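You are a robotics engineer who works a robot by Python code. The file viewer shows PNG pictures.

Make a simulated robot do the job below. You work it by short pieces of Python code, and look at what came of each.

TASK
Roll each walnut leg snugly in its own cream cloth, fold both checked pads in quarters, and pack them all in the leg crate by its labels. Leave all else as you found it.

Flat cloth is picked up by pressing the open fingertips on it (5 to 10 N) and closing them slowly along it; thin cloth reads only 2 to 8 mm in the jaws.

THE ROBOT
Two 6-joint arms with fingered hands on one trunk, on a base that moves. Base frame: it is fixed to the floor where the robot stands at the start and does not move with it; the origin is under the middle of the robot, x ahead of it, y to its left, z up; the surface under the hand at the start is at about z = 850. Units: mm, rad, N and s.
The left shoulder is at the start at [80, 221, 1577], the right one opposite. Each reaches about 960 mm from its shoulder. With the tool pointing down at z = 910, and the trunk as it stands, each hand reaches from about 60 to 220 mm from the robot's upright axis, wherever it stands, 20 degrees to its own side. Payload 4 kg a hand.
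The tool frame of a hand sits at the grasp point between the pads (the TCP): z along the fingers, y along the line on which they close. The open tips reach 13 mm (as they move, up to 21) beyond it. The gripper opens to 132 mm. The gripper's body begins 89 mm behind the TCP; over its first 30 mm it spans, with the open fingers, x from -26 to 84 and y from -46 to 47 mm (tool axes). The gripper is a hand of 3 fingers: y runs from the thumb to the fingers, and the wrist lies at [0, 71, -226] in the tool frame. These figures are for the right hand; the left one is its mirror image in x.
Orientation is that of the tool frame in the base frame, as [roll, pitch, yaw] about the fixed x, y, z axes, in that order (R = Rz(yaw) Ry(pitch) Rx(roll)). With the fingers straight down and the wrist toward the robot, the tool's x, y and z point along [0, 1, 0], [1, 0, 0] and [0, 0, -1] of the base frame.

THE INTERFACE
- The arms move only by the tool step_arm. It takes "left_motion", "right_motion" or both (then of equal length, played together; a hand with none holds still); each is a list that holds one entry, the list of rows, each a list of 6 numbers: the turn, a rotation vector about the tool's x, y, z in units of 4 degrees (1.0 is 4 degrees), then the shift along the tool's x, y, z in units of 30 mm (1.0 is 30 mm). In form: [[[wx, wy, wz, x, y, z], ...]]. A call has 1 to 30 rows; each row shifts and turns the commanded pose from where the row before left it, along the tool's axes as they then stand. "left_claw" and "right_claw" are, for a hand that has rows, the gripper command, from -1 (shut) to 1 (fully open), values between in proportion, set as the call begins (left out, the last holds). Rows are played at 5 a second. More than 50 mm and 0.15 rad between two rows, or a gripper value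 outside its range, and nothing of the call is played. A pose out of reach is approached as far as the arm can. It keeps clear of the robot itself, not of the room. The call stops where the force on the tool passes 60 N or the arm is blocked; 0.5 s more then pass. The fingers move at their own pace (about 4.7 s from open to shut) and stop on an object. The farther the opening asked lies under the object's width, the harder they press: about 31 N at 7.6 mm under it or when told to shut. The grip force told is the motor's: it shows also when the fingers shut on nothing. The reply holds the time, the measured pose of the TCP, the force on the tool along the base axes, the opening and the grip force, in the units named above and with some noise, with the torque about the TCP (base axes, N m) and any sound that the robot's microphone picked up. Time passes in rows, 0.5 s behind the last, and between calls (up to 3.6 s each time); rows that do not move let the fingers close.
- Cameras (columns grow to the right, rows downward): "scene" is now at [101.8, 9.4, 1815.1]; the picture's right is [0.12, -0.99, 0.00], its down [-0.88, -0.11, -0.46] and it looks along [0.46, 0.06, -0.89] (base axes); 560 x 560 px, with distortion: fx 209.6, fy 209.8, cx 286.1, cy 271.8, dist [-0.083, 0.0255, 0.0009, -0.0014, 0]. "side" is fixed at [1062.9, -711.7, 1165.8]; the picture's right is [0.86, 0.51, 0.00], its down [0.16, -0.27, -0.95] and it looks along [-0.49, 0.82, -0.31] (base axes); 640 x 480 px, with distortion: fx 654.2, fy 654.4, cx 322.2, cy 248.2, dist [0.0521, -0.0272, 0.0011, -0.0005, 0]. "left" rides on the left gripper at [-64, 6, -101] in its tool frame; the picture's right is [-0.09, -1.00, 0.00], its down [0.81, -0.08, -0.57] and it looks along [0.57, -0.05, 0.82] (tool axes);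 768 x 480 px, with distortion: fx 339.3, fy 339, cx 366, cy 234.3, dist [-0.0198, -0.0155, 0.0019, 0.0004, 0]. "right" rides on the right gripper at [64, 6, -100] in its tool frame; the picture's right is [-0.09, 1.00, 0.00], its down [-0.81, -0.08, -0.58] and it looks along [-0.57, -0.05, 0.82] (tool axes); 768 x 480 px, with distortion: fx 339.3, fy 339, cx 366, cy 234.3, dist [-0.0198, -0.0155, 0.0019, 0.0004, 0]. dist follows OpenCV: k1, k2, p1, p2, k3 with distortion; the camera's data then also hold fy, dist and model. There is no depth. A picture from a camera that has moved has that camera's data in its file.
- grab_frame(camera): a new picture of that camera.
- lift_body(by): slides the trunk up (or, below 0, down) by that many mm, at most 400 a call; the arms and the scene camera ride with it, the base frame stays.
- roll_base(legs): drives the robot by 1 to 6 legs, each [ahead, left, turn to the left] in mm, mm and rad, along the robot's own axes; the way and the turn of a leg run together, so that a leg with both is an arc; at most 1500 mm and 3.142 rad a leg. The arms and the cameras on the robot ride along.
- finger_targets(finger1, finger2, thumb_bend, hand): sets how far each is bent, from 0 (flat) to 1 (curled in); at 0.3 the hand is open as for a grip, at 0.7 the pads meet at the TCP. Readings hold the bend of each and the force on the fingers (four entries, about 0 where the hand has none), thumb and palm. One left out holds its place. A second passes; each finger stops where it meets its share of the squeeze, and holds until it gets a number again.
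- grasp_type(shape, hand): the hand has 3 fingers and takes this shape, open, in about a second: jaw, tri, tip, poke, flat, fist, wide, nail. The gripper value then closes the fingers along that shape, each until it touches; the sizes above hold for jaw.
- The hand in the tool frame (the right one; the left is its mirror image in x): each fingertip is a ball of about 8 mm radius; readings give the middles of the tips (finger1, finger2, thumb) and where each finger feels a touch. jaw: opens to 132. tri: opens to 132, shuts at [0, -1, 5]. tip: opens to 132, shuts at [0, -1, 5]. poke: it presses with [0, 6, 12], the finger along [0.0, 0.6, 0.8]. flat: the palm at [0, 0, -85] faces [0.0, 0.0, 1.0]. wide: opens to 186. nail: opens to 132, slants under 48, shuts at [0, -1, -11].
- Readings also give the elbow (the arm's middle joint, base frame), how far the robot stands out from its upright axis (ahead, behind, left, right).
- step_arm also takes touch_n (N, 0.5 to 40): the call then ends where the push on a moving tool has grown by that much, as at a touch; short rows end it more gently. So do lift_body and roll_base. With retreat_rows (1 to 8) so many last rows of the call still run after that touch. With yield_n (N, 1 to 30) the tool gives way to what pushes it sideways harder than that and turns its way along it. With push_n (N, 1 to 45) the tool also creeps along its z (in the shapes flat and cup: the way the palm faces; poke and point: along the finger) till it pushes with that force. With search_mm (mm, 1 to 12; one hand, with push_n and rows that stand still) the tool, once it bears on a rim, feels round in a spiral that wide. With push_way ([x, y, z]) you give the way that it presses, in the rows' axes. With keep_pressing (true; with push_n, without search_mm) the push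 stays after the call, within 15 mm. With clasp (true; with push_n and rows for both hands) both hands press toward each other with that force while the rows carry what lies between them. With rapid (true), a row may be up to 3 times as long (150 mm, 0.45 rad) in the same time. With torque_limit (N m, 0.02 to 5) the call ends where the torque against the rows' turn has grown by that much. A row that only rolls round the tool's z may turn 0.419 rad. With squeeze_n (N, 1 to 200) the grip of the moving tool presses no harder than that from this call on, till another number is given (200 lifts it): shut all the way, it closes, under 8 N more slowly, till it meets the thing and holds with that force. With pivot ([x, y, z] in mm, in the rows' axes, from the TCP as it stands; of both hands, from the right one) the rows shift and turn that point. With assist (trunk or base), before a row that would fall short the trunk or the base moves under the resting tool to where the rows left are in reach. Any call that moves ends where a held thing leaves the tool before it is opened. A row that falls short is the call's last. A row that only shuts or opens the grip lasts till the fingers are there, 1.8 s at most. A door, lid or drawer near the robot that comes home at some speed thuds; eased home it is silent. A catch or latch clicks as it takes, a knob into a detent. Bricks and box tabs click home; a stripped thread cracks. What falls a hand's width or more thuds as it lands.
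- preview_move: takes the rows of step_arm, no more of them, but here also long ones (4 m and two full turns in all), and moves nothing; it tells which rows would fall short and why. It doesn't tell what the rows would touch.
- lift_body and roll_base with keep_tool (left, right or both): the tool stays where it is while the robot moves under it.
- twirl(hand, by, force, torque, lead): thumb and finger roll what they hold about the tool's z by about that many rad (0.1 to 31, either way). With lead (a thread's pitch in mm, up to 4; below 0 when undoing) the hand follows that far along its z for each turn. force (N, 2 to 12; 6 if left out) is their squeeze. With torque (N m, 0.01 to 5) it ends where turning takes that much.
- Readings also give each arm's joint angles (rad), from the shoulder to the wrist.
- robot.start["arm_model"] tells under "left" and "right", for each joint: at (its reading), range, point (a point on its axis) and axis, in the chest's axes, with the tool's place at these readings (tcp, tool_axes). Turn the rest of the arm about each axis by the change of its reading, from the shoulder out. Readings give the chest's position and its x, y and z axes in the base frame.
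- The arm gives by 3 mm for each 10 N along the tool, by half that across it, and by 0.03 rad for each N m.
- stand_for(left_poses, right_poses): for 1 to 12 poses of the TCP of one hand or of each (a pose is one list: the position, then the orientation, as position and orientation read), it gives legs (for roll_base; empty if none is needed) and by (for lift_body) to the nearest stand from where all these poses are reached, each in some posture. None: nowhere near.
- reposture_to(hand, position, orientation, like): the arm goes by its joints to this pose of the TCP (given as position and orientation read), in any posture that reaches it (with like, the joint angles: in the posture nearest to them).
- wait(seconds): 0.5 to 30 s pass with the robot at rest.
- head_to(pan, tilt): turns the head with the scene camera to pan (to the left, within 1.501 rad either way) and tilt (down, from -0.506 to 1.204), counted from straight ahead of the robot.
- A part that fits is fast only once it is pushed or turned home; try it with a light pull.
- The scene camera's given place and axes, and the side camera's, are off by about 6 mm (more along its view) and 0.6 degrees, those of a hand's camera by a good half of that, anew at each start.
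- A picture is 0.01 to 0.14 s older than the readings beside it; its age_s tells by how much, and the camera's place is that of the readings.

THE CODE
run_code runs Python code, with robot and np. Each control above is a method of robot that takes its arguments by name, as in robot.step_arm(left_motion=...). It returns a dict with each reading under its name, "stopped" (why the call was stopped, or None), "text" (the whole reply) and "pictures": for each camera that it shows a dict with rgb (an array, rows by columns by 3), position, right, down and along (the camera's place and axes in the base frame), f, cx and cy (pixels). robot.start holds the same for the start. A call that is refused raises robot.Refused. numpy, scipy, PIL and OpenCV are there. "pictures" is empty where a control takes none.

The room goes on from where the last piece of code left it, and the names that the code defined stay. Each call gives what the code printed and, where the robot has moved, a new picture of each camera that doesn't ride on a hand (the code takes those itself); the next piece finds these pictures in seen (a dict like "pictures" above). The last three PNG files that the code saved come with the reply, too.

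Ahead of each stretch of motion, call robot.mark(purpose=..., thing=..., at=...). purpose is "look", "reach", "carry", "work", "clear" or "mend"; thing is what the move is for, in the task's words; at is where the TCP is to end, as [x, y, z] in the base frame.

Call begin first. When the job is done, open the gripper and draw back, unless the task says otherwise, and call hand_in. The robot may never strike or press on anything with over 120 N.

Request:
begin()

```text
The code runs in /workdir/runs/start0.
clock: 0.0
left_position: [442.3, 593.8, 973.3]
left_orientation: [-3.14, 0.0, 1.571]
left_wrist_force: [0.0, 0.0, 0.0]
left_ft_torque: [0.0, 0.0, 0.0]
left_gripper_width: 131.8
left_grip_force: 0.2
left_shape: jaw
left_bend: [0.3, 0.3, 0.3]
left_finger forces: [0.0, 0.0, 0.0, 0.2, 0.1, 0.1]
left_fingertips: [[-11.8, 74.1, 5.0], [11.8, 74.1, 4.8], [0.1, -74.8, 4.0]]
left_joint angles: [0.714, 0.567, 0.0, 0.88, -0.473, -1.967, -0.782]
left_elbow: [257.0, 374.0, 1281.0]
right_position: [603.1, -315.3, 973.6]
right_orientation: [-3.142, 0.0, 1.571]
right_wrist_force: [0.0, 0.0, 0.0]
right_ft_torque: [0.0, 0.0, 0.0]
right_gripper_width: 131.8
right_grip_force: 0.0
right_shape: jaw
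right_bend: [0.3, 0.3, 0.3]
right_finger forces: [0.0, 0.1, 0.0, 0.0, 0.0, 0.0]
right_fingertips: [[12.4, 73.7, 4.5], [-12.0, 74.0, 5.3], [-0.4, -74.9, 4.2]]
right_joint angles: [0.161, 0.714, 0.0, 0.621, -0.113, -2.021, -0.173]
right_elbow: [351.0, -265.0, 1318.0]
trunk travel left (down, up): [-829.0, 11.0]
robot x, y, heading: [0.3, 1.4, -0.006]
stands out: [730.0, 290.0, 650.0, 360.0]
chest position: [4.9, 1.2, 1576.6]
chest axes: [[1.0, 0.0, -0.0031], [0.0, 1.0, -0.0007], [0.0031, 0.0007, 1.0]]
head pan, tilt: [0.12, 1.089]
at 0 s; pictures: scene, side
```

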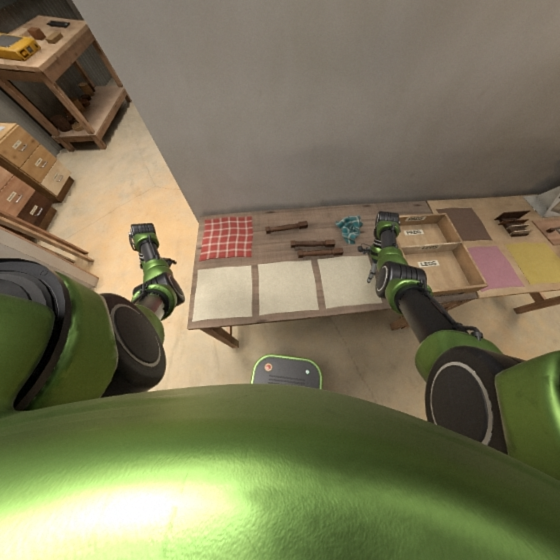

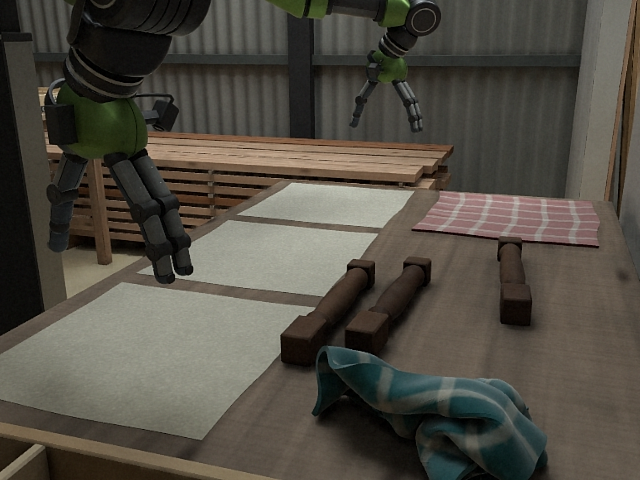

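```python
import numpy as np, cv2, os, json
from PIL import Image
print(os.getcwd())
print(robot.start.keys())
print({k:(v if k!='rgb' else v.shape) for k,v in robot.start['pictures']['scene'].items()})
print(robot.start['arm_model'])
P0={}
for c in ['scene','side','left','right']:
    r=robot.grab_frame(camera=c)
    P0[c]=r['pictures'][c]
    Image.fromarray(P0[c]['rgb']).save(f'p0_{c}.png')
im=Image.fromarray(P0['scene']['rgb']).crop((170,180,560,350)).resize((1560,680),Image.BICUBIC); im.save('z.png')
print([m for m in dir(robot) if not m.startswith('_')])
```

```text
/workdir/runs/start0
dict_keys(['stopped', 'text', 'clock', 'left_position', 'left_orientation', 'left_wrist_force', 'left_ft_torque', 'left_gripper_width', 'left_grip_force', 'left_shape', 'left_bend', 'left_finger forces', 'left_fingertips', 'left_joint angles', 'left_elbow', 'right_position', 'right_orientation', 'right_wrist_force', 'right_ft_torque', 'right_gripper_width', 'right_grip_force', 'right_shape', 'right_bend', 'right_finger forces', 'right_fingertips', 'right_joint angles', 'right_elbow', 'trunk travel left (down, up)', 'robot x, y, heading', 'stands out', 'chest position', 'chest axes', 'head pan, tilt', 'pictures', 'arm_model'])
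{'position': array([ 101.8,    9.4, 1815.1]), 'right': array([ 1.204e-01, -9.927e-01,  4.000e-04]), 'down': array([-0.8809, -0.107 , -0.461 ]), 'along': array([ 0.4577,  0.0552, -0.8874]), 'f': 209.6, 'cx': 286.1, 'cy': 271.8, 'fy': 209.8, 'dist': array([-0.083 ,  0.0255,  0.0009, -0.0014,  0.    ]), 'model': 'radial', 'age_s': 0.029, 'rgb': (560, 560, 3)}
{'left': {'at': [0.71419, 0.56758, 0.0, 0.8793, -0.47246, -1.96716, -0.78121], 'range': [[-1.8675, 1.8675], [-1.15192, 2.16421], [0.0, 0.0], [0.03491, 2.56563], [-2.86234, 2.86234], [-2.00713, 2.00713], [-3.00197, 3.00197]], 'point': [[74.7, 219.6, 104.1], [75.1, 219.7, 0.5], [121.1, 259.4, -94.1], [252.5, 372.9, -294.6], [331.2, 441.0, -345.5], [505.7, 592.2, -373.5], [461.0, 592.2, -427.4]], 'axis': [[-0.0031, -0.0007, 1.0], [0.655, -0.7556, 0.0015], [0.0, 0.0, 0.0], [0.655, -0.7556, 0.0015], [-0.7502, -0.65, 0.1208], [0.5422, -0.7094, -0.4504], [0.6387, -0.0003, 0.7694]], 'slides': [False, False, False, False, False, False, False], 'tcp': [436.2, 592.3, -599.5], 'tool_axes': [[-0.0006, 1.0, 0.0009], [1.0, 0.0006, 0.0053], [0.0053, 0.0009, -1.0]]}, 'right': {'at': [0.16005, 0.71384, 0.0, 0.62081, -0.11345, -2.02144, -0.17349], 'range': [[-1.8675, 1.8675], [-1.15192, 2.16421], [0.0, 0.0], [0.03491, 2.56563], [-2.86234, 2.86234], [-2.00713, 2.00713], [-3.00197, 3.00197]], 'point': [[74.7, -222.1, 103.8], [75.1, -222.0, 0.2], [148.0, -233.7, -84.6], [346.6, -265.5, -257.6], [443.0, -281.0, -319.8], [666.4, -317.0, -373.5], [621.7, -316.9, -427.4]], 'axis': [[0.0031, 0.0007, -1.0], [-0.1593, -0.9872, -0.0012], [0.0, 0.0, 0.0], [-0.1593, -0.9872, -0.0012], [0.9605, -0.1548, -0.2311], [-0.1325, -0.9852, 0.1089], [-0.6384, 0.0008, -0.7697]], 'slides': [False, False, False, False, False, False, False], 'tcp': [597.0, -316.7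, -599.6], 'tool_axes': [[-0.0004, 1.0, 0.0013], [1.0, 0.0004, 0.0057], [0.0057, 0.0013, -1.0]]}}
['Refused', 'start']
at 0 s; pictures: p0_left.png, p0_right.png, z.png
```

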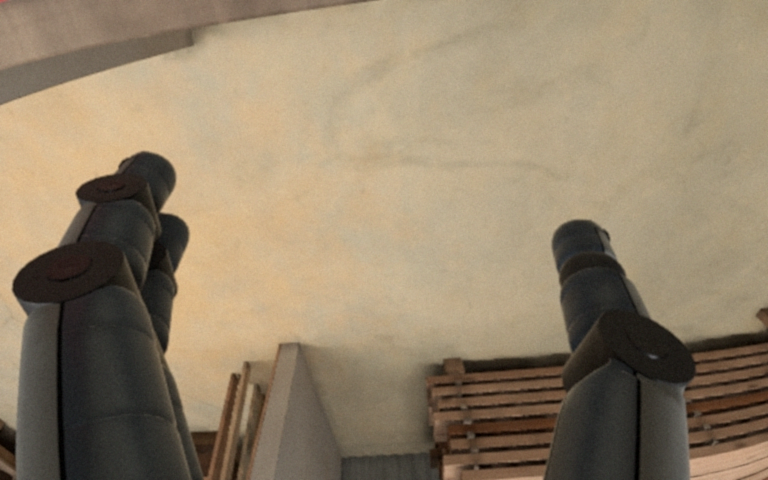

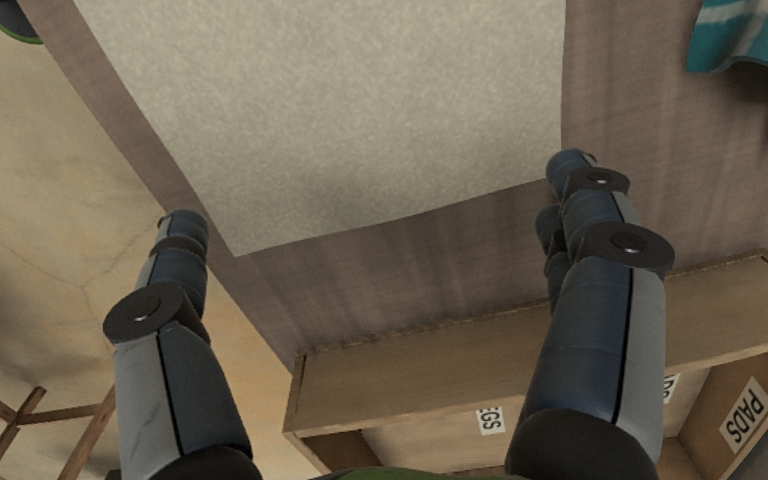

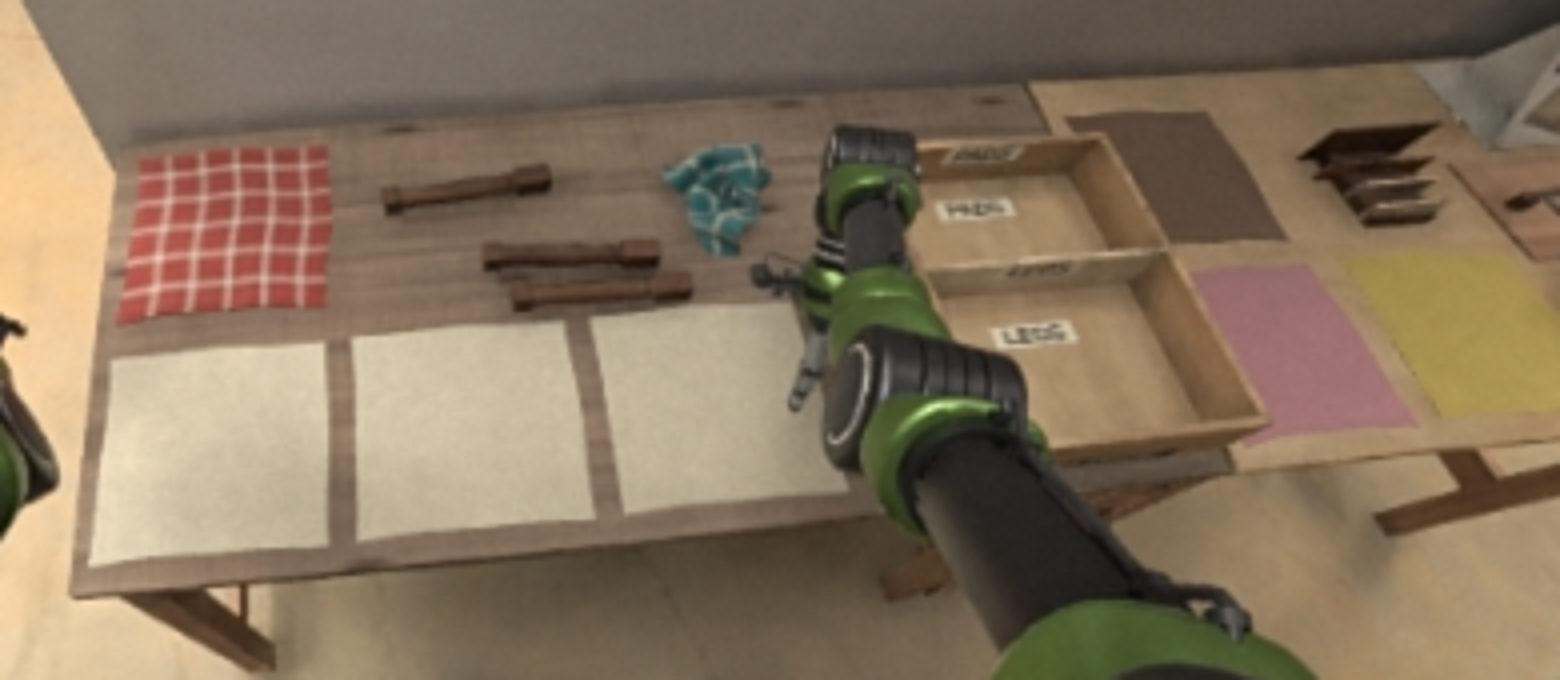

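```python
import numpy as np, cv2
from PIL import Image, ImageDraw
from scipy.spatial.transform import Rotation as Rot, Slerp
np.set_printoptions(precision=1,suppress=True,linewidth=150)
def Kd(c):
    return np.array([[c['f'],0,c['cx']],[0,c.get('fy',c['f']),c['cy']],[0,0,1.]]), np.array(c.get('dist',np.zeros(5)),float)
def Rc(c): return np.array([c['right'],c['down'],c['along']],float)
def proj(c,P):
    P=np.atleast_2d(np.array(P,float)); q=(P-c['position'])@Rc(c).T
    K,d=Kd(c); x=q[:,0]/q[:,2]; y=q[:,1]/q[:,2]; r2=x*x+y*y
    rad=1+d[0]*r2+d[1]*r2**2+d[4]*r2**3
    xd=x*rad+2*d[2]*x*y+d[3]*(r2+2*x*x); yd=y*rad+d[2]*(r2+2*y*y)+2*d[3]*x*y
    uv=np.stack([K[0,0]*xd+K[0,2],K[1,1]*yd+K[1,2]],1)
    uv[(q[:,2]<=1)|(r2>(4.5 if c['f']<250 else 2.6))]=-1e4
    return uv
def ray(c,uv):
    K,d=Kd(c); uv=np.array(uv,float).reshape(-1,1,2)
    n=cv2.undistortPointsIter(uv,K,d,None,None,(cv2.TERM_CRITERIA_COUNT|cv2.TERM_CRITERIA_EPS,100,1e-9)).reshape(-1,2)
    v=np.c_[n,np.ones(len(n))]@Rc(c); return v/np.linalg.norm(v,axis=1,keepdims=True)
def unproj(c,uv,z=850):
    v=ray(c,uv); t=(z-c['position'][2])/v[:,2]; return c['position']+v*t[:,None]
def tri(obs):
    A=np.zeros((3,3)); b=np.zeros(3)
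    for c,uv in obs:
        v=ray(c,uv)[0]; M=np.eye(3)-np.outer(v,v); A+=M; b+=M@c['position']
    p=np.linalg.solve(A,b)
    return p,[float(np.linalg.norm(np.cross(p-c['position'],ray(c,uv)[0]))) for c,uv in obs]
def ortho(c,x0,x1,y0,y1,z=850,s=1.0,grid=50,name=None):
    W=int((y1-y0)*s);H=int((x1-x0)*s)
    jj,ii=np.meshgrid(np.arange(W),np.arange(H))
    P=np.stack([x1-ii.ravel()/s,y1-jj.ravel()/s,np.full(W*H,z)],1)
    uv=proj(c,P).astype(np.float32)
    im=cv2.remap(c['rgb'],uv[:,0].reshape(H,W),uv[:,1].reshape(H,W),cv2.INTER_CUBIC)
    im=np.ascontiguousarray(im)
    if grid:
        ov=im.copy()
        for x in range(int(np.ceil(x0/grid)*grid),int(x1)+1,grid):
            i=int((x1-x)*s); cv2.line(ov,(0,i),(W,i),(0,255,255),1)
        for y in range(int(np.ceil(y0/grid)*grid),int(y1)+1,grid):
            j=int((y1-y)*s); cv2.line(ov,(j,0),(j,H),(0,255,255),1)
        im=cv2.addWeighted(im,0.78,ov,0.22,0)
        for x in range(int(np.ceil(x0/grid)*grid),int(x1)+1,grid):
            cv2.putText(im,str(x),(0,int((x1-x)*s)-2),cv2.FONT_HERSHEY_SIMPLEX,0.4,(255,255,0),1)
        for y in range(int(np.ceil(y0/grid)*grid),int(y1)+1,grid):
            cv2.putText(im,str(y),(int((y1-y)*s)+2,H-4),cv2.FONT_HERSHEY_SIMPLEX,0.4,(255,255,0),1)
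    if name: Image.fromarray(im).save(name)
    return im
ortho(P0['scene'],350,1100,-900,600,s=1.05,name='o1.png')
ortho(P0['side'],350,1100,-500,600,s=1.2,name='o2.png')
Image.fromarray(P0['side']['rgb']).resize((1280,960),Image.BICUBIC).save('s.png')
```

```text
at 0 s; pictures: o1.png, o2.png, s.png
```

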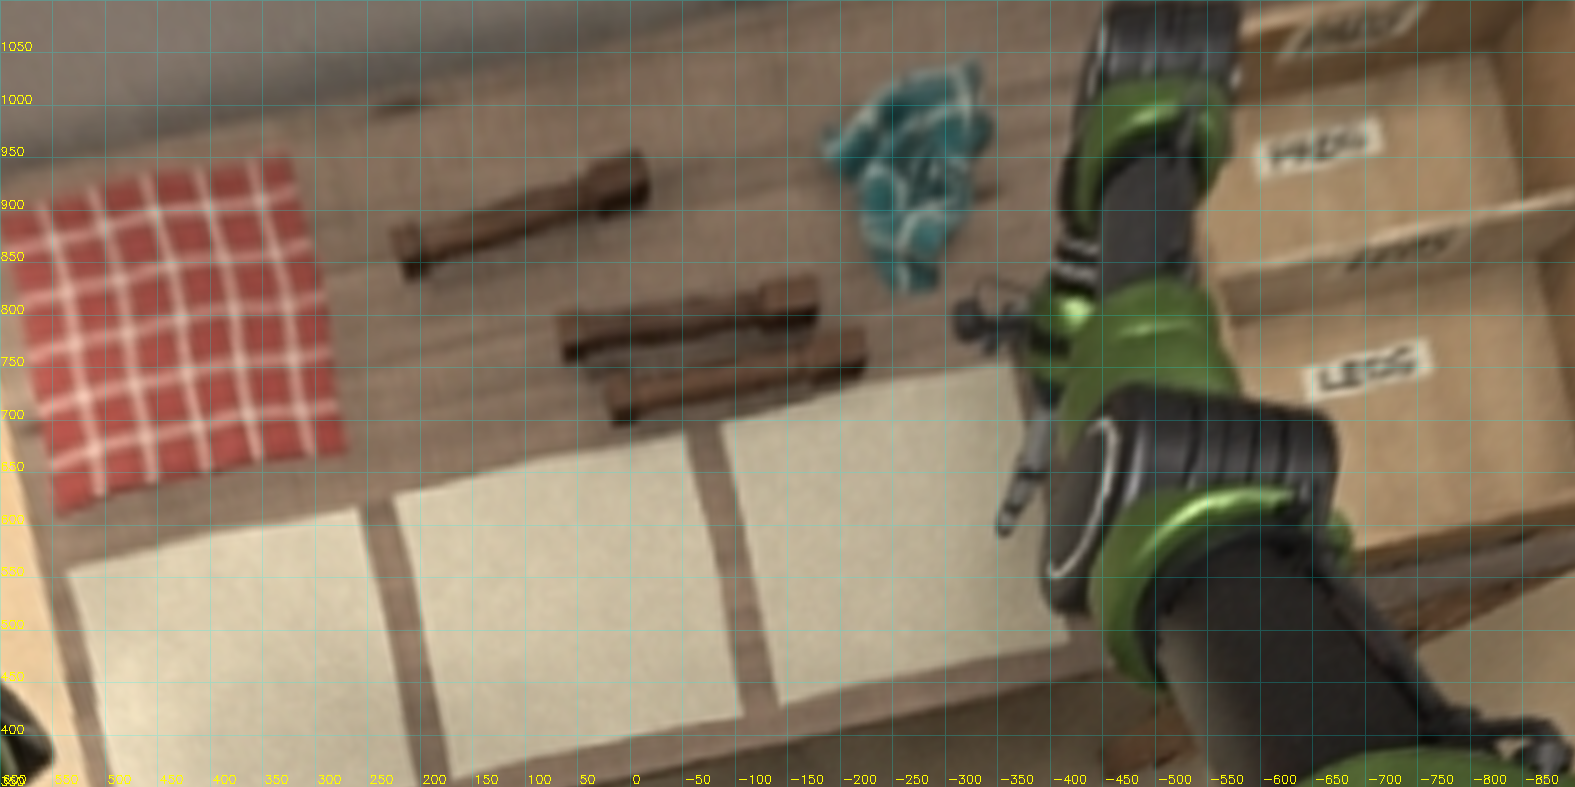

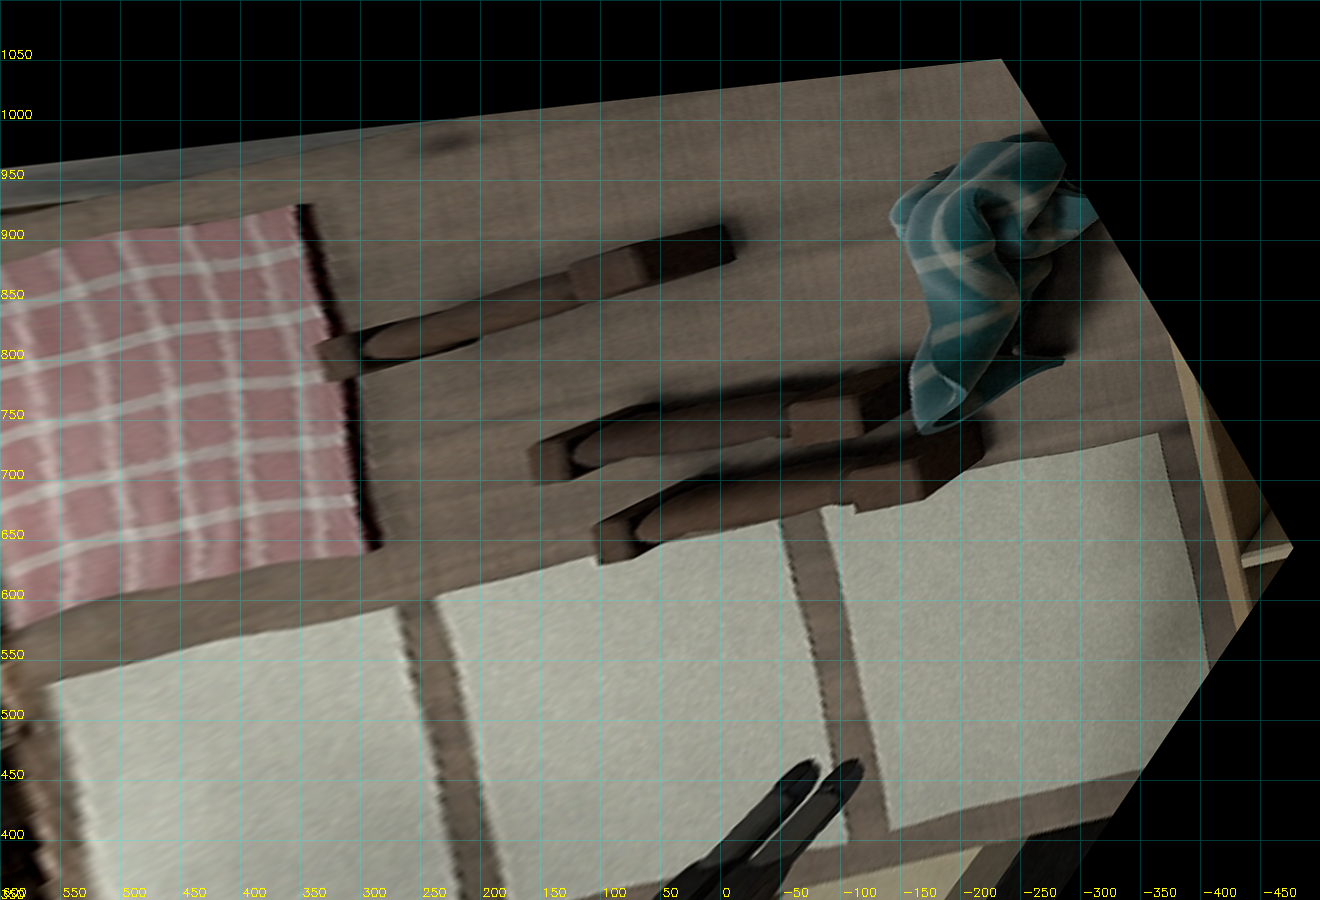

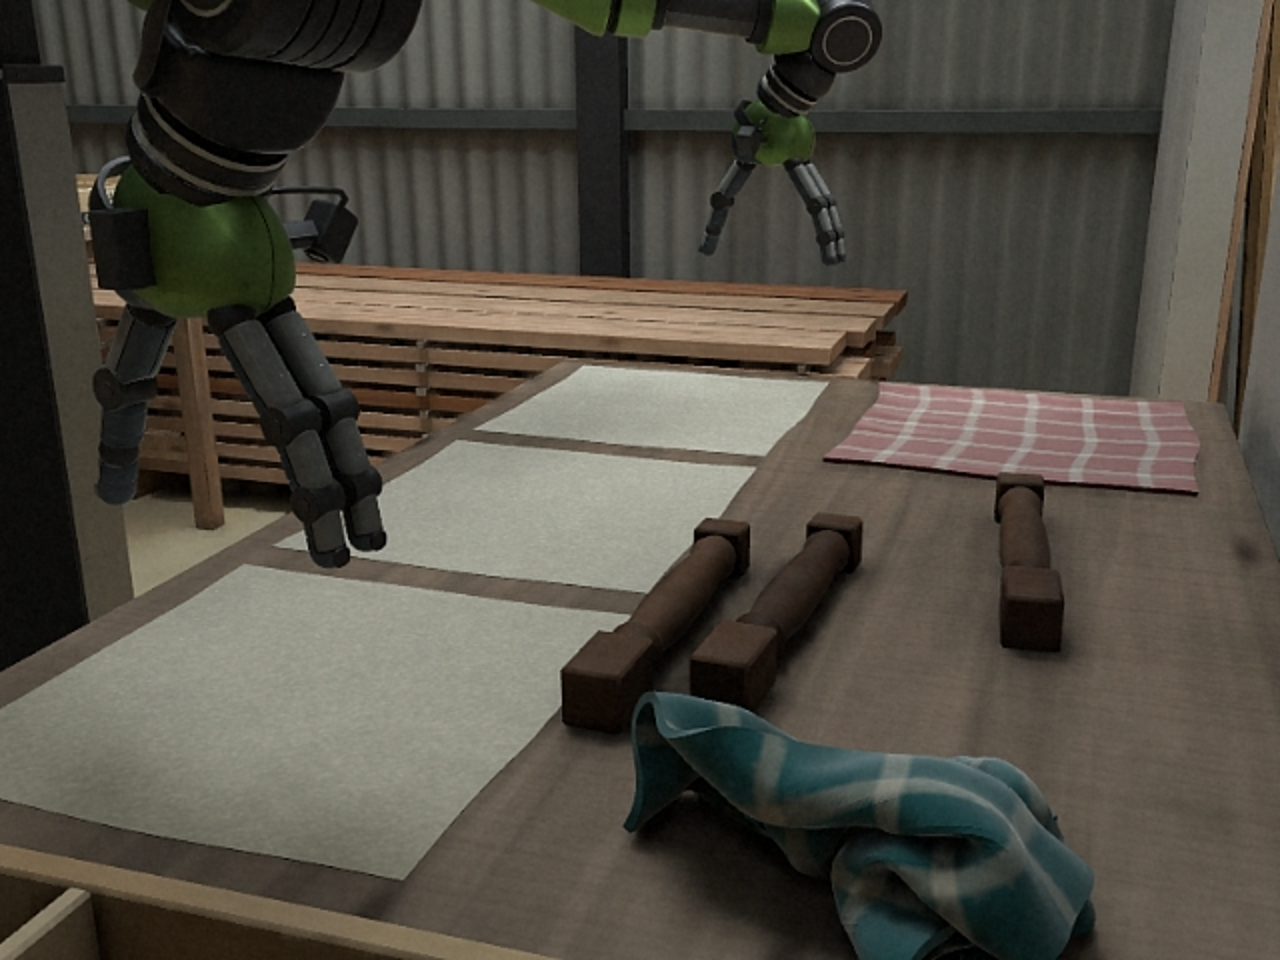

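```python
import time
from scipy.optimize import least_squares
AM=robot.start['arm_model']
IDX=[0,1,3,4,5,6]
def rodr(a,t):
    a=np.array(a,float); a=a/np.linalg.norm(a); K=np.array([[0,-a[2],a[1]],[a[2],0,-a[0]],[-a[1],a[0],0]])
    return np.eye(3)+np.sin(t)*K+(1-np.cos(t))*K@K
def fk(h,q,full=False):
    m=AM[h]; R=np.eye(3); t=np.zeros(3); pts=[]; axs=[]
    for k,i in enumerate(IDX):
        p=np.array(m['point'][i]); a=np.array(m['axis'][i])
        pts.append(R@p+t); axs.append(R@a/np.linalg.norm(a))
        Ri=rodr(a,q[k]-m['at'][i]); t=t+R@(p-Ri@p); R=R@Ri
    P=R@np.array(m['tcp'])+t; Rt=R@np.array(m['tool_axes']).T
    return (P,Rt,np.array(pts),np.array(axs)) if full else (P,Rt)
LIM={h:np.array([AM[h]['range'][i] for i in IDX]) for h in AM}
def ik(h,P,R,q0,it=60,clip=True):
    q=np.array(q0,float)
    for _ in range(it):
        p,r,pts,axs=fk(h,q,True)
        e=np.r_[(P-p)/300,Rot.from_matrix(R@r.T).as_rotvec()]
        if np.linalg.norm(e)<1e-4: break
        J=np.r_[np.cross(axs,p-pts).T/300,axs.T]
        dq=J.T@np.linalg.solve(J@J.T+1e-3*np.eye(6),e)
        n=np.abs(dq).max()
        if n>0.4: dq*=0.4/n
        q=q+dq
        if clip: q=np.clip(q,LIM[h][:,0],LIM[h][:,1])
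    return q,np.linalg.norm(e)
rng=np.random.default_rng(0)
def ik_all(h,P,R,n=14):
    S=[]
    for k in range(n):
        q0=np.array([rng.uniform(-.5,.5),rng.uniform(0,1),rng.uniform(.4,1.5),rng.uniform(-2.8,2.8),rng.uniform(-2,2),rng.uniform(-3,3)])
        q,e=ik(h,P,R,q0,it=40)
        if e<2e-3 and not any(np.abs(q-s).max()<0.05 for s in S): S.append(q)
    return S
Rz=lambda a:Rot.from_euler('z',a).as_matrix()
Ry=lambda a:Rot.from_euler('y',a).as_matrix()
Rx=lambda a:Rot.from_euler('x',a).as_matrix()
RD=np.array([[0,1,0],[1,0,0],[0,0,-1.]]).T
D=np.pi/180
np.set_printoptions(precision=2,suppress=True,linewidth=170)
# tilt>0: fingers point away from the robot
for yaw in [0,180,90,-90]:
  for x in [400,550,700]:
    for tilt in [-45,-20,0,20,45,70]:
        R=Ry(-tilt*D)@Rz(yaw*D)@RD
        S=ik_all('right',np.array([x,-100,870-1577.]),R,8)
        print(yaw,x,tilt,*S)
```

```text
0 400 -45
0 400 -20
0 400 0 [-0.3   0.14  1.2   0.21 -2.01  0.32]
0 400 20 [-0.37 -0.09  1.49  0.13 -1.73  0.37]
0 400 45 [-0.52 -0.3   1.59 -0.04 -1.23  0.53]
0 400 70 [-0.73 -0.36  1.42 -0.52 -0.73  1.07]
0 550 -45
0 550 -20
0 550 0
0 550 20 [-0.26  0.34  0.95  0.09 -1.63  0.25]
0 550 45 [-0.32  0.07  1.23 -0.03 -1.22  0.33]
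0 550 70 [-0.4  -0.04  1.14  2.81  0.64 -2.52] [-0.4  -0.04  1.14 -0.33 -0.64  0.62]
0 700 -45
0 700 -20
0 700 0
0 700 20
0 700 45
0 700 70
180 400 -45 [-0.27  0.28  0.95  0.02 -1.32 -2.87]
180 400 -20 [-0.35 -0.03  1.43 -0.13 -1.08 -2.75]
180 400 0 [-0.45 -0.22  1.58  2.73  0.76  0.66] [-0.45 -0.22  1.58 -0.42 -0.76 -2.48]
180 400 20 [-0.6  -0.34  1.56  2.    0.56  1.4 ] [-0.59 -0.34  1.56 -1.14 -0.56 -1.74]
180 400 45 [-0.82 -0.34  1.28 -1.99 -0.92 -0.84] [-0.82 -0.34  1.28  1.15  0.92  2.31]
180 400 70 [-0.95 -0.04  0.52 -2.27 -1.62 -0.39] [-0.95 -0.04  0.52  0.87  1.62  2.75]
180 550 -45
180 550 -20 [-0.25  0.42  0.82 -0.11 -0.91 -2.84]
180 550 0 [-0.29  0.16  1.17  2.84  0.68  0.46]
180 550 20 [-0.35  0.    1.24  2.2   0.38  1.09] [-0.35  0.    1.24 -0.95 -0.38 -2.05]
180 550 45 [-0.43 -0.03  1.    0.77  0.64  2.52]
180 550 70
180 700 -45
180 700 -20
180 700 0
180 700 20 [-0.25  0.58  0.38 -1.89 -0.23 -1.12] [-0.25  0.58  0.38  1.25  0.23  2.03]
180 700 45
180 700 70
90 400 -45
90 400 -20 [-0.45  0.26  1.    2.64  1.84  1.9 ] [-0.45  0.26  1.   -0.5  -1.84 -1.24]
90 400 0 [-0.54  0.03  1.33  2.55  1.73  2.12] [-0.54  0.03  1.33 -0.59 -1.73 -1.02]
90 400 20 [-0.66 -0.13  1.46 -0.73 -1.58 -0.69] [-0.66 -0.13  1.46  2.41  1.58  2.45]
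90 400 45 [-0.87 -0.22  1.37 -0.98 -1.48 -0.13]
90 400 70 [-1.05 -0.13  0.98 -1.24 -1.55  0.51] [-1.05 -0.13  0.98  1.91  1.55 -2.63]
90 550 -45
90 550 -20
90 550 0 [-0.39  0.5   0.66  2.5   1.49  2.12] [-0.39  0.5   0.66 -0.64 -1.49 -1.02]
90 550 20 [-0.45  0.24  1.01 -0.78 -1.39 -0.79] [-0.45  0.24  1.02  2.36  1.39  2.35]
90 550 45 [-0.55  0.1   1.04 -1.08 -1.22 -0.27]
90 550 70 [-0.63  0.2   0.57 -1.53 -1.24  0.53] [-0.64  0.2   0.57  1.62  1.24 -2.61]
90 700 -45
90 700 -20
90 700 0
90 700 20
90 700 45
90 700 70
-90 400 -45
-90 400 -20 [-0.13  0.13  1.17  0.73 -1.55  1.71] [-0.13  0.13  1.17 -2.41  1.55 -1.43]
-90 400 0 [-0.16 -0.1   1.47  0.71 -1.32  1.56] [-0.16 -0.1   1.47 -2.43  1.32 -1.58]
-90 400 20 [-0.2  -0.28  1.59  0.77 -0.98  1.31] [-0.2  -0.28  1.59 -2.37  0.98 -1.83]
-90 400 45 [-0.3  -0.41  1.51  1.23 -0.5   0.63] [-0.3  -0.41  1.51 -1.92  0.5  -2.51]
-90 400 70 [-0.43 -0.36  1.16 -0.56  0.57  2.21] [-0.43 -0.36  1.16  2.58 -0.57 -0.93]
-90 550 -45
-90 550 -20
-90 550 0 [-0.11  0.35  0.9   0.73 -1.26  1.44] [-0.11  0.35  0.9  -2.41  1.26 -1.7 ]
-90 550 20 [-0.13  0.11  1.19  0.79 -1.02  1.24] [-0.13  0.11  1.19 -2.36  1.02 -1.9 ]
-90 550 45 [-0.16 -0.05  1.2   1.15 -0.64  0.64] [-0.16 -0.05  1.21 -1.99  0.64 -2.5 ]
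-90 550 70 [-0.19 -0.01  0.85  2.19 -0.65 -0.66]
-90 700 -45
-90 700 -20
-90 700 0
-90 700 20
-90 700 45 [-0.11  0.57  0.29  1.55 -0.62  0.12]
-90 700 70
at 0 s; pictures: none, as the robot has not moved
```

```python
T0=time.time()
def crop(c,x0,y0,x1,y1,s,name=None,step=10,gain=1.0):
    im=np.array(Image.fromarray(c['rgb']).crop((x0,y0,x1,y1)).resize((int((x1-x0)*s),int((y1-y0)*s)),Image.BICUBIC))
    im=np.clip(im.astype(float)*gain,0,255).astype(np.uint8)
    for x in range(int(np.ceil(x0/step)*step),x1,step):
        X=int((x-x0+.5)*s); cv2.line(im,(X,0),(X,6),(255,255,0),1); cv2.putText(im,str(x),(X-10,18),cv2.FONT_HERSHEY_SIMPLEX,0.35,(255,255,0),1)
    for y in range(int(np.ceil(y0/step)*step),y1,step):
        Y=int((y-y0+.5)*s); cv2.line(im,(0,Y),(6,Y),(255,255,0),1); cv2.putText(im,str(y),(8,Y+4),cv2.FONT_HERSHEY_SIMPLEX,0.35,(255,255,0),1)
    if name: Image.fromarray(im).save(name)
    return im
def avgframe(cam,n=6):
    L=[robot.grab_frame(camera=cam)['pictures'][cam] for _ in range(n)]
    c=dict(L[-1]); c['rgb']=np.mean([l['rgb'].astype(float) for l in L],0).round().astype(np.uint8); return c
t=time.time(); S0=avgframe('scene',4); D0=avgframe('side',4); print(time.time()-t)
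crop(S0,170,195,430,395,5.5,'a.png')
crop(D0,260,220,560,380,5,'b.png',gain=1.7,step=20)
```

```text
3.495361328125
at 0 s; pictures: a.png, b.png
```

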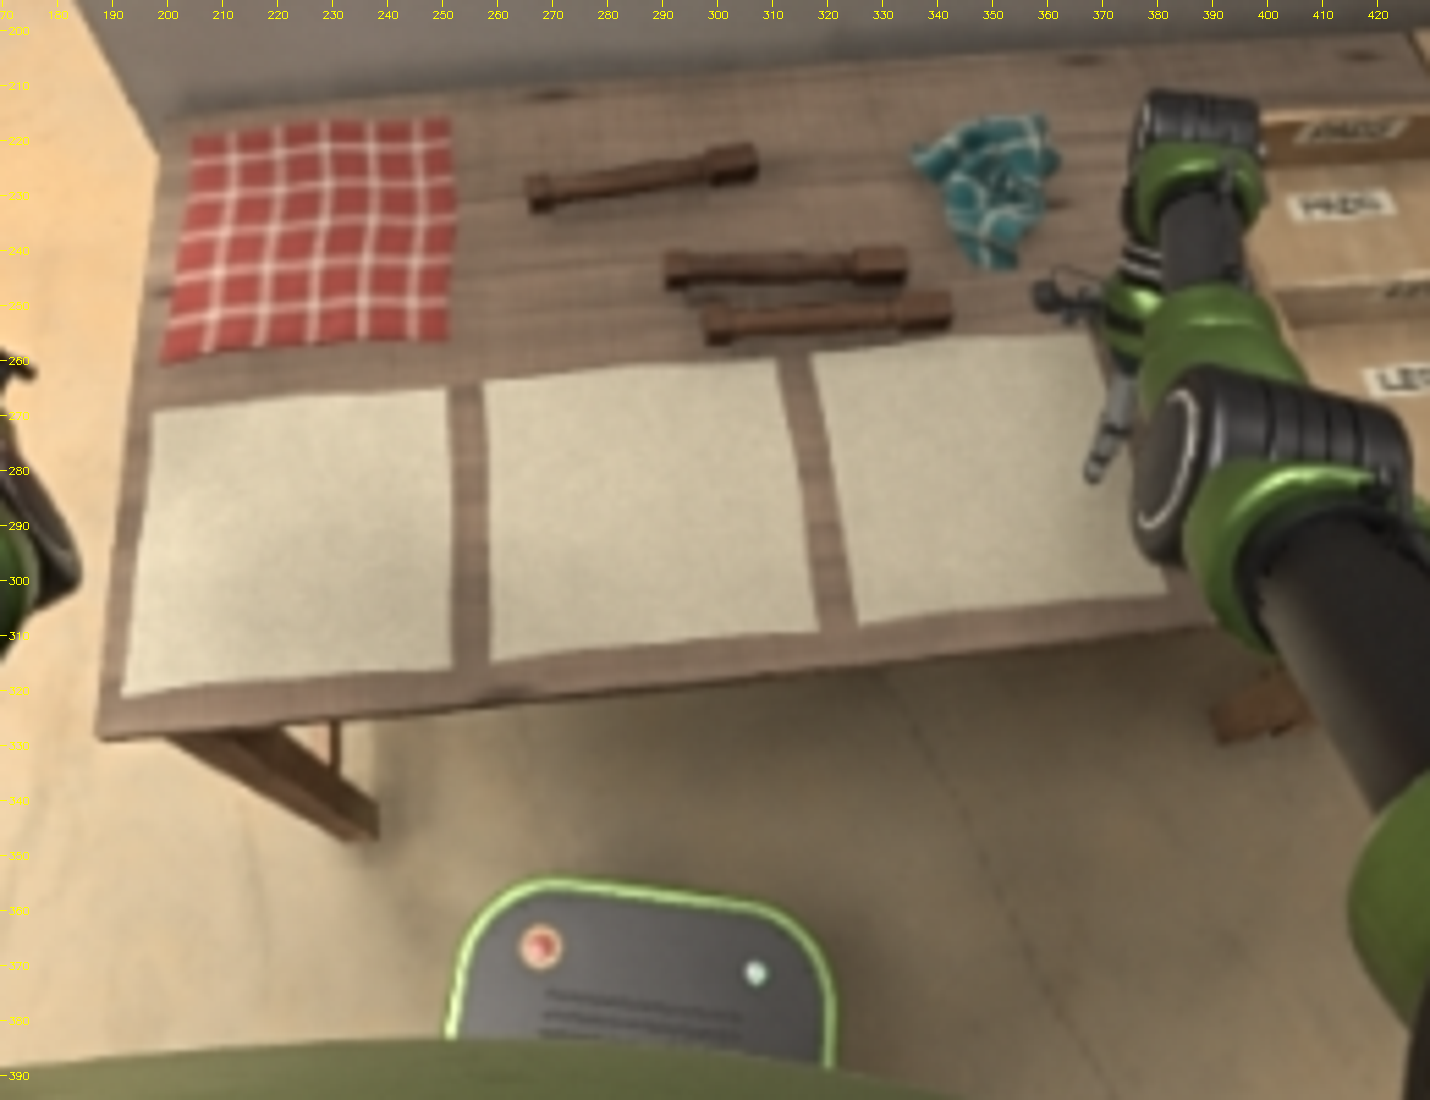

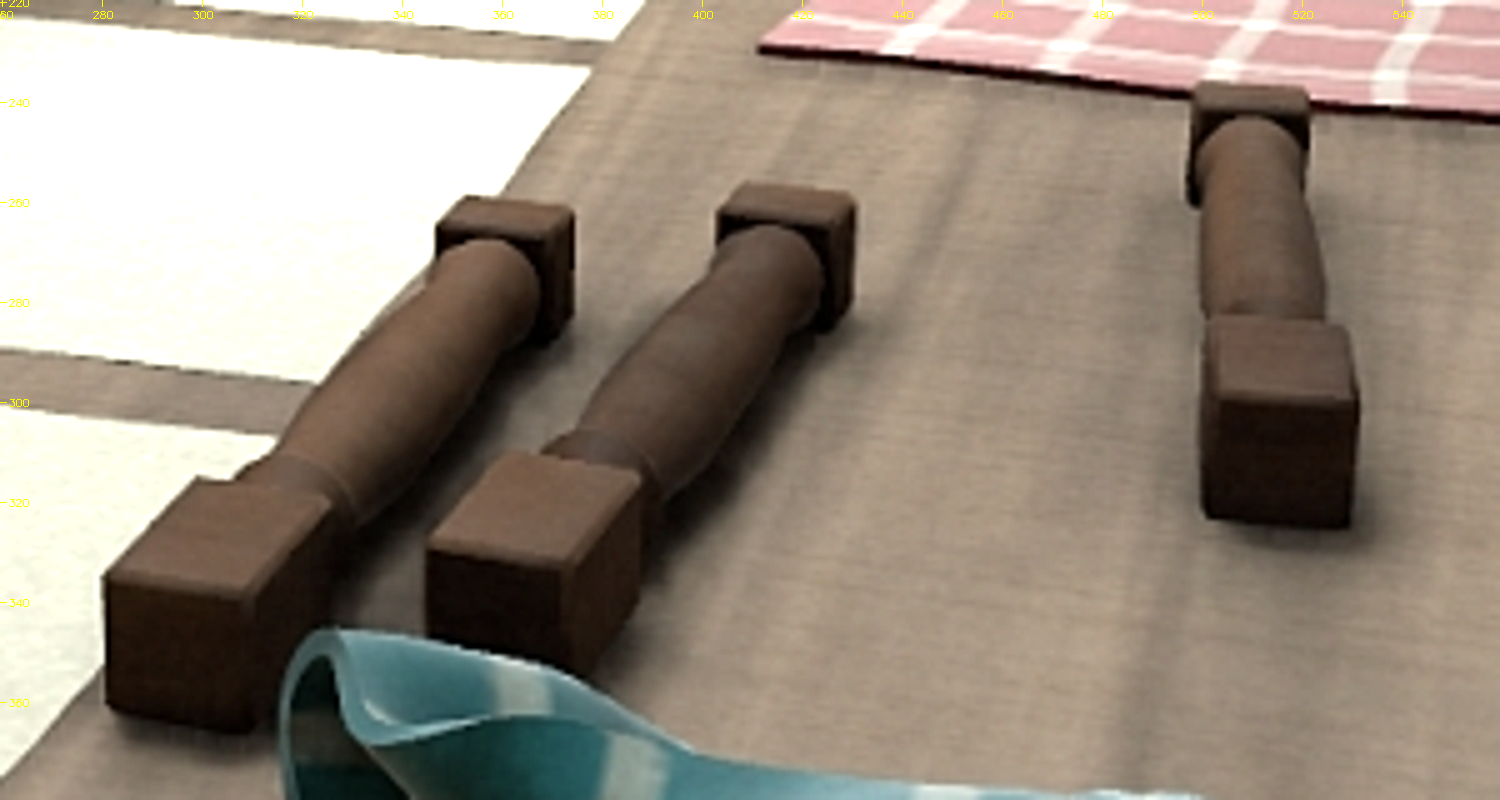

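```python
np.set_printoptions(precision=1,suppress=True,linewidth=170)
def a2(x,y): return (170+x/5.5-.5,195+y/5.5-.5)
def b2(x,y): return (260+x/5-.5,220+y/5-.5)
def s2(x,y): return (x/2-.25,y/2-.25)
print('base',unproj(S0,[a2(560,880),a2(760,905),a2(448,1030),a2(832,1030)],250),unproj(S0,[a2(560,880),a2(760,905),a2(448,1030),a2(832,1030)],300))
print('feet',unproj(S0,[a2(348,841),a2(378,835),a2(1215,745),a2(1300,730)],0))
print('table',unproj(S0,[a2(96,738),a2(1200,628),a2(160,120),a2(1410,32)],850))
obs={ # name: scene, side, right
'c1nl':(a2(121,696),s2(582,366),None),'c1nr':(a2(452,667),s2(475,429),None),'c1fl':(a2(153,412),s2(828,382),None),'c1fr':(a2(447,387),s2(765,456),None),
'c2nl':(a2(490,661),s2(456,440),None),'c2nr':(a2(820,630),s2(274,546),None),'c2fl':(a2(483,381),s2(756,467),None),
'c3nl':(a2(859,625),s2(244,564),None),'c3nr':(a2(1168,593),None,(236,256)),'c3fr':(None,s2(405,879),None),
'rnr':(a2(449,340),s2(824,460),None),'rfr':(a2(450,117),s2(1197,490),None),'rnl':(a2(160,363),s2(880,382),None),'rfl':(a2(192,136),s2(1183,402),None)}
R0=P0['right']
for k,(a,b,c) in obs.items():
    print(k,[None if uv is None else unproj(cam,[uv])[0] for cam,uv in ((S0,a),(D0,b),(R0,c))])
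print('right cam cloth edge',unproj(R0,[(236,256),(75,0),(400,218),(546,179),(561,140),(566,0)]))
print('table edge',unproj(R0,[(17,0),(290,370)]))
print('tips side',proj(D0,[np.array(robot.start['right_position'])+RD@np.array(t) for t in robot.start['right_fingertips']])*2, proj(D0,[np.array(robot.start['left_position'])+RD@np.array(t) for t in robot.start['left_fingertips']])*2)
print('tips right cam',proj(R0,[np.array(robot.start['right_position'])+RD@np.array(t) for t in robot.start['right_fingertips']]))
print('tips left cam',proj(P0['left'],[np.array(robot.start['left_position'])+RD@np.array(t) for t in robot.start['left_fingertips']]))
print('tips scene',(proj(S0,[np.array(robot.start['right_position'])+RD@np.array(t) for t in robot.start['right_fingertips']])-[169.5,194.5])*5.5)
```

```text
base [[ 244.7  130.9  250. ]
 [ 244.8 -126.4  250. ]
 [  53.7  240.7  250. ]
 [ 109.6 -226.2  250. ]] [[ 240.1  127.   300. ]
 [ 240.2 -122.1  300. ]
 [  55.2  233.3  300. ]
 [ 109.4 -218.6  300. ]]
feet [[ 281.9  477.     0. ]
 [ 296.5  433.6    0. ]
 [ 580.9 -851.8    0. ]
 [ 619.4 -994.9    0. ]]
table [[ 249.9  489.5  850. ]
 [ 459.3 -444.7  850. ]
 [ 916.3  649.3  850. ]
 [1245.5 -791.9  850. ]]
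c1nl [array([287.4, 479.3, 850. ]), array([260.9, 491. , 850. ]), None]
c1nr [array([349.2, 201.9, 850. ]), array([326.1, 213.4, 850. ]), None]
c1fl [array([557.3, 537.1, 850. ]), array([529.8, 559.1, 850. ]), None]
c1fr [array([618.1, 259.9, 850. ]), array([595.6, 270.7, 850. ]), None]
c2nl [array([358.4, 170.6, 850. ]), array([335. , 174.5, 850. ]), None]
c2nr [array([ 419.7, -108.6,  850. ]), array([ 400.2, -107. ,  850. ]), None]
c2fl [array([628.8, 226.6, 850. ]), array([603.6, 237.2, 850. ]), None]
c3nl [array([ 428.2, -142.3,  850. ]), array([ 409. , -142.3,  850. ]), None]
c3nr [array([ 489. , -418.4,  850. ]), None, array([ 482.8, -419.7,  850. ])]
c3fr [None, array([ 740.2, -363.6,  850. ]), None]
rnr [array([670.4, 268.5, 850. ]), array([644.1, 285.5, 850. ]), None]
rfr [array([955. , 325.4, 850. ]), array([928.4, 358.5, 850. ]), None]
rnl [array([611. , 547.5, 850. ]), array([577.3, 587.2, 850. ]), None]
rfl [array([897.2, 605.5, 850. ]), array([867.3, 656.1, 850. ]), None]
right cam cloth edge [[ 482.8 -419.7  850. ]
 [ 445.8 -230.7  850. ]
 [ 622.3 -394.7  850. ]
 [ 729.5 -370.6  850. ]
 [ 733.9 -341.6  850. ]
 [ 719.5 -259.5  850. ]]
table edge [[ 408.5 -222.8  850. ]
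 [ 492.  -585.5  850. ]]
tips side [[371.2 534.6]
 [332.8 553. ]
 [121.9 489.3]] [[829.5 266.1]
 [838.3 263.2]
 [710.3 254.3]]
tips right cam [[583.1 164.9]
 [565.6 224.3]
 [168.3 231. ]]
tips left cam [[151.8 165.5]
 [167.8 224. ]
 [565.4 230.2]]
tips scene [[1073.5  330.4]
 [1100.7  333.6]
 [1098.9  485.5]]
at 0 s; pictures: none, as the robot has not moved
```

```python
np.set_printoptions(precision=2,suppress=True,linewidth=170)
def RF(tilt,yaw=0): # flipped hand in robot axes; tilt>0 fingers point away
    return Rz(yaw*D)@Ry(-tilt*D)@Rz(np.pi)@RD
for drop in [100,200,300]:
  for y in [-50,-95]:
    for x in [300,400,500,600]:
        q=np.array([-.3,.1,1.2,-.1,-1.,-2.7]); out=[]
        for tilt in [-50,-25,0,25]:
            q,e=ik('right',np.array([x,y,868-1577.+drop]),RF(tilt),q)
            _,_,pts,_=fk('right',q,True)
            out.append(str(q) if e<2e-3 else 'X')
        print(drop,y,x,*out,'elb z',int(pts[2][2]+1577-drop))
```

```text
100 -50 300 [-0.45  0.03  1.54  0.08 -1.73 -2.68] [-0.59 -0.2   1.88 -0.14 -1.47 -2.55] [-0.84 -0.41  2.02 -0.55 -1.16 -2.19] [-1.21 -0.51  1.93 -1.16 -1.18 -1.58] elb z 1130
100 -50 400 [-0.36  0.29  1.2   0.06 -1.66 -2.78] [-0.45  0.03  1.64 -0.11 -1.44 -2.69] [-0.6  -0.2   1.86 -0.42 -1.09 -2.46] [-0.81 -0.37  1.84 -1.07 -0.84 -1.85] elb z 1113
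100 -50 500 [-0.3   0.68  0.58  0.05 -1.42 -2.85] [-0.36  0.29  1.31 -0.09 -1.36 -2.77] [-0.45  0.03  1.62 -0.33 -1.03 -2.61] [-0.58 -0.16  1.67 -0.92 -0.67 -2.07] elb z 1100
100 -50 600 X [-0.3   0.63  0.78 -0.08 -1.16 -2.82] [-0.36  0.29  1.29 -0.29 -0.93 -2.69] [-0.44  0.07  1.42 -0.82 -0.56 -2.21] elb z 1106
100 -95 300 [-0.35 -0.02  1.6   0.06 -1.75 -2.79] [-0.46 -0.26  1.93 -0.12 -1.44 -2.68] [-0.69 -0.49  2.07 -0.49 -1.06 -2.32] [-1.1  -0.61  1.98 -1.18 -1.06 -1.58] elb z 1148
100 -95 400 [-0.27  0.25  1.26  0.05 -1.68 -2.87] [-0.34 -0.01  1.69 -0.09 -1.44 -2.8 ] [-0.46 -0.26  1.91 -0.34 -1.03 -2.59] [-0.66 -0.45  1.89 -1.03 -0.7  -1.92] elb z 1122
100 -95 500 [-0.23  0.61  0.7   0.04 -1.48 -2.92] [-0.27  0.25  1.37 -0.07 -1.37 -2.86] [-0.34 -0.02  1.67 -0.26 -1.01 -2.73] [-0.45 -0.22  1.72 -0.82 -0.57 -2.21] elb z 1102
100 -95 600 X [-0.22  0.57  0.87 -0.06 -1.19 -2.9 ] [-0.27  0.24  1.35 -0.22 -0.93 -2.8 ] [-0.33  0.02  1.48 -0.68 -0.49 -2.37] elb z 1103
200 -50 300 X [-0.59 -0.16  2.14 -0.15 -1.76 -2.59] [-0.84 -0.38  2.29 -0.5  -1.42 -2.35] [-1.21 -0.54  2.24 -1.07 -1.31 -1.85] elb z 1035
200 -50 400 [-0.36  0.28  1.51  0.07 -1.96 -2.76] [-0.45  0.07  1.89 -0.11 -1.73 -2.72] [-0.6  -0.17  2.12 -0.38 -1.36 -2.58] [-0.81 -0.38  2.14 -0.88 -1.01 -2.15] elb z 1014
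200 -50 500 [-0.3   0.57  1.07  0.05 -1.8  -2.83] [-0.36  0.31  1.58 -0.09 -1.64 -2.8 ] [-0.45  0.06  1.88 -0.29 -1.31 -2.71] [-0.58 -0.17  1.97 -0.7  -0.87 -2.38] elb z 1001
200 -50 600 X X [-0.36  0.3   1.57 -0.25 -1.21 -2.77] [-0.44  0.06  1.73 -0.58 -0.78 -2.51] elb z 1005
200 -95 300 X [-0.46 -0.22  2.19 -0.12 -1.74 -2.71] [-0.69 -0.48  2.35 -0.43 -1.33 -2.47] [-1.1  -0.66  2.3  -1.06 -1.18 -1.85] elb z 1058
200 -95 400 [-0.27  0.24  1.56  0.05 -1.98 -2.85] [-0.34  0.03  1.94 -0.09 -1.73 -2.82] [-0.46 -0.23  2.17 -0.3  -1.32 -2.7 ] [-0.66 -0.47  2.2  -0.8  -0.88 -2.24] elb z 1025
200 -95 500 [-0.23  0.53  1.13  0.04 -1.83 -2.91] [-0.27  0.27  1.63 -0.07 -1.65 -2.88] [-0.34  0.01  1.93 -0.23 -1.29 -2.81] [-0.45 -0.23  2.02 -0.58 -0.79 -2.51] elb z 1003
200 -95 600 X X [-0.27  0.26  1.62 -0.19 -1.21 -2.86] [-0.33  0.02  1.78 -0.46 -0.74 -2.65] elb z 1002
300 -50 300 X X [-0.84 -0.25  2.51 -0.51 -1.73 -2.52] [-1.21 -0.48  2.51 -1.02 -1.47 -2.13] elb z 927
300 -50 400 X X [-0.6  -0.05  2.32 -0.37 -1.66 -2.7 ] [-0.81 -0.31  2.39 -0.77 -1.22 -2.41] elb z 908
300 -50 500 X [-0.36  0.4   1.75 -0.1  -1.9  -2.82] [-0.45  0.17  2.06 -0.28 -1.58 -2.79] [-0.58 -0.1   2.2  -0.58 -1.12 -2.59] elb z 900
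300 -50 600 [-0.26  0.97  0.61  0.05 -1.76 -2.88] [-0.3   0.64  1.35 -0.08 -1.74 -2.86] [-0.36  0.38  1.75 -0.23 -1.47 -2.84] [-0.44  0.13  1.95 -0.47 -1.03 -2.69] elb z 910
300 -95 300 X X X X elb z 950
300 -95 400 X X [-0.46 -0.1   2.38 -0.29 -1.63 -2.79] [-0.66 -0.4   2.46 -0.66 -1.12 -2.5 ] elb z 917
300 -95 500 X [-0.27  0.36  1.8  -0.07 -1.92 -2.9 ] [-0.34  0.12  2.12 -0.22 -1.58 -2.87] [-0.45 -0.15  2.26 -0.46 -1.06 -2.7 ] elb z 900
300 -95 600 [-0.19  0.91  0.73  0.03 -1.82 -2.94] [-0.22  0.6   1.4  -0.06 -1.76 -2.94] [-0.27  0.35  1.8  -0.17 -1.47 -2.91] [-0.33  0.08  2.   -0.36 -1.01 -2.8 ] elb z 906
at 0 s; pictures: none, as the robot has not moved
```

```python
a=crop(D0,40,220,220,300,6,gain=1.8); b=crop(D0,335,100,435,140,10.8,gain=1.8)
Image.fromarray(np.vstack([a,b[:,:a.shape[1]]])).save('a.png')
R0=avgframe('right',3); L0=avgframe('left',3)
a=crop(R0,130,190,270,290,5,gain=1.5); b=crop(R0,500,130,640,230,5,gain=1.5)
c=crop(L0,90,135,230,235,5,gain=1.5); d=crop(L0,510,190,650,290,5,gain=1.5)
Image.fromarray(np.vstack([np.hstack([a,b]),np.hstack([c,d])])).save('b.png')
print({k:v for k,v in R0.items() if k!='rgb'})
```

```text
{'position': array([ 608.9, -251.3, 1073.8]), 'right': array([ 1.  , -0.09,  0.  ]), 'down': array([-0.08, -0.82,  0.57]), 'along': array([-0.05, -0.57, -0.82]), 'f': 339.3, 'cx': 366.0, 'cy': 234.3, 'fy': 339.0, 'dist': array([-0.02, -0.02,  0.  ,  0.  ,  0.  ]), 'model': 'radial', 'age_s': 0.027}
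at 0 s; pictures: a.png, b.png
```

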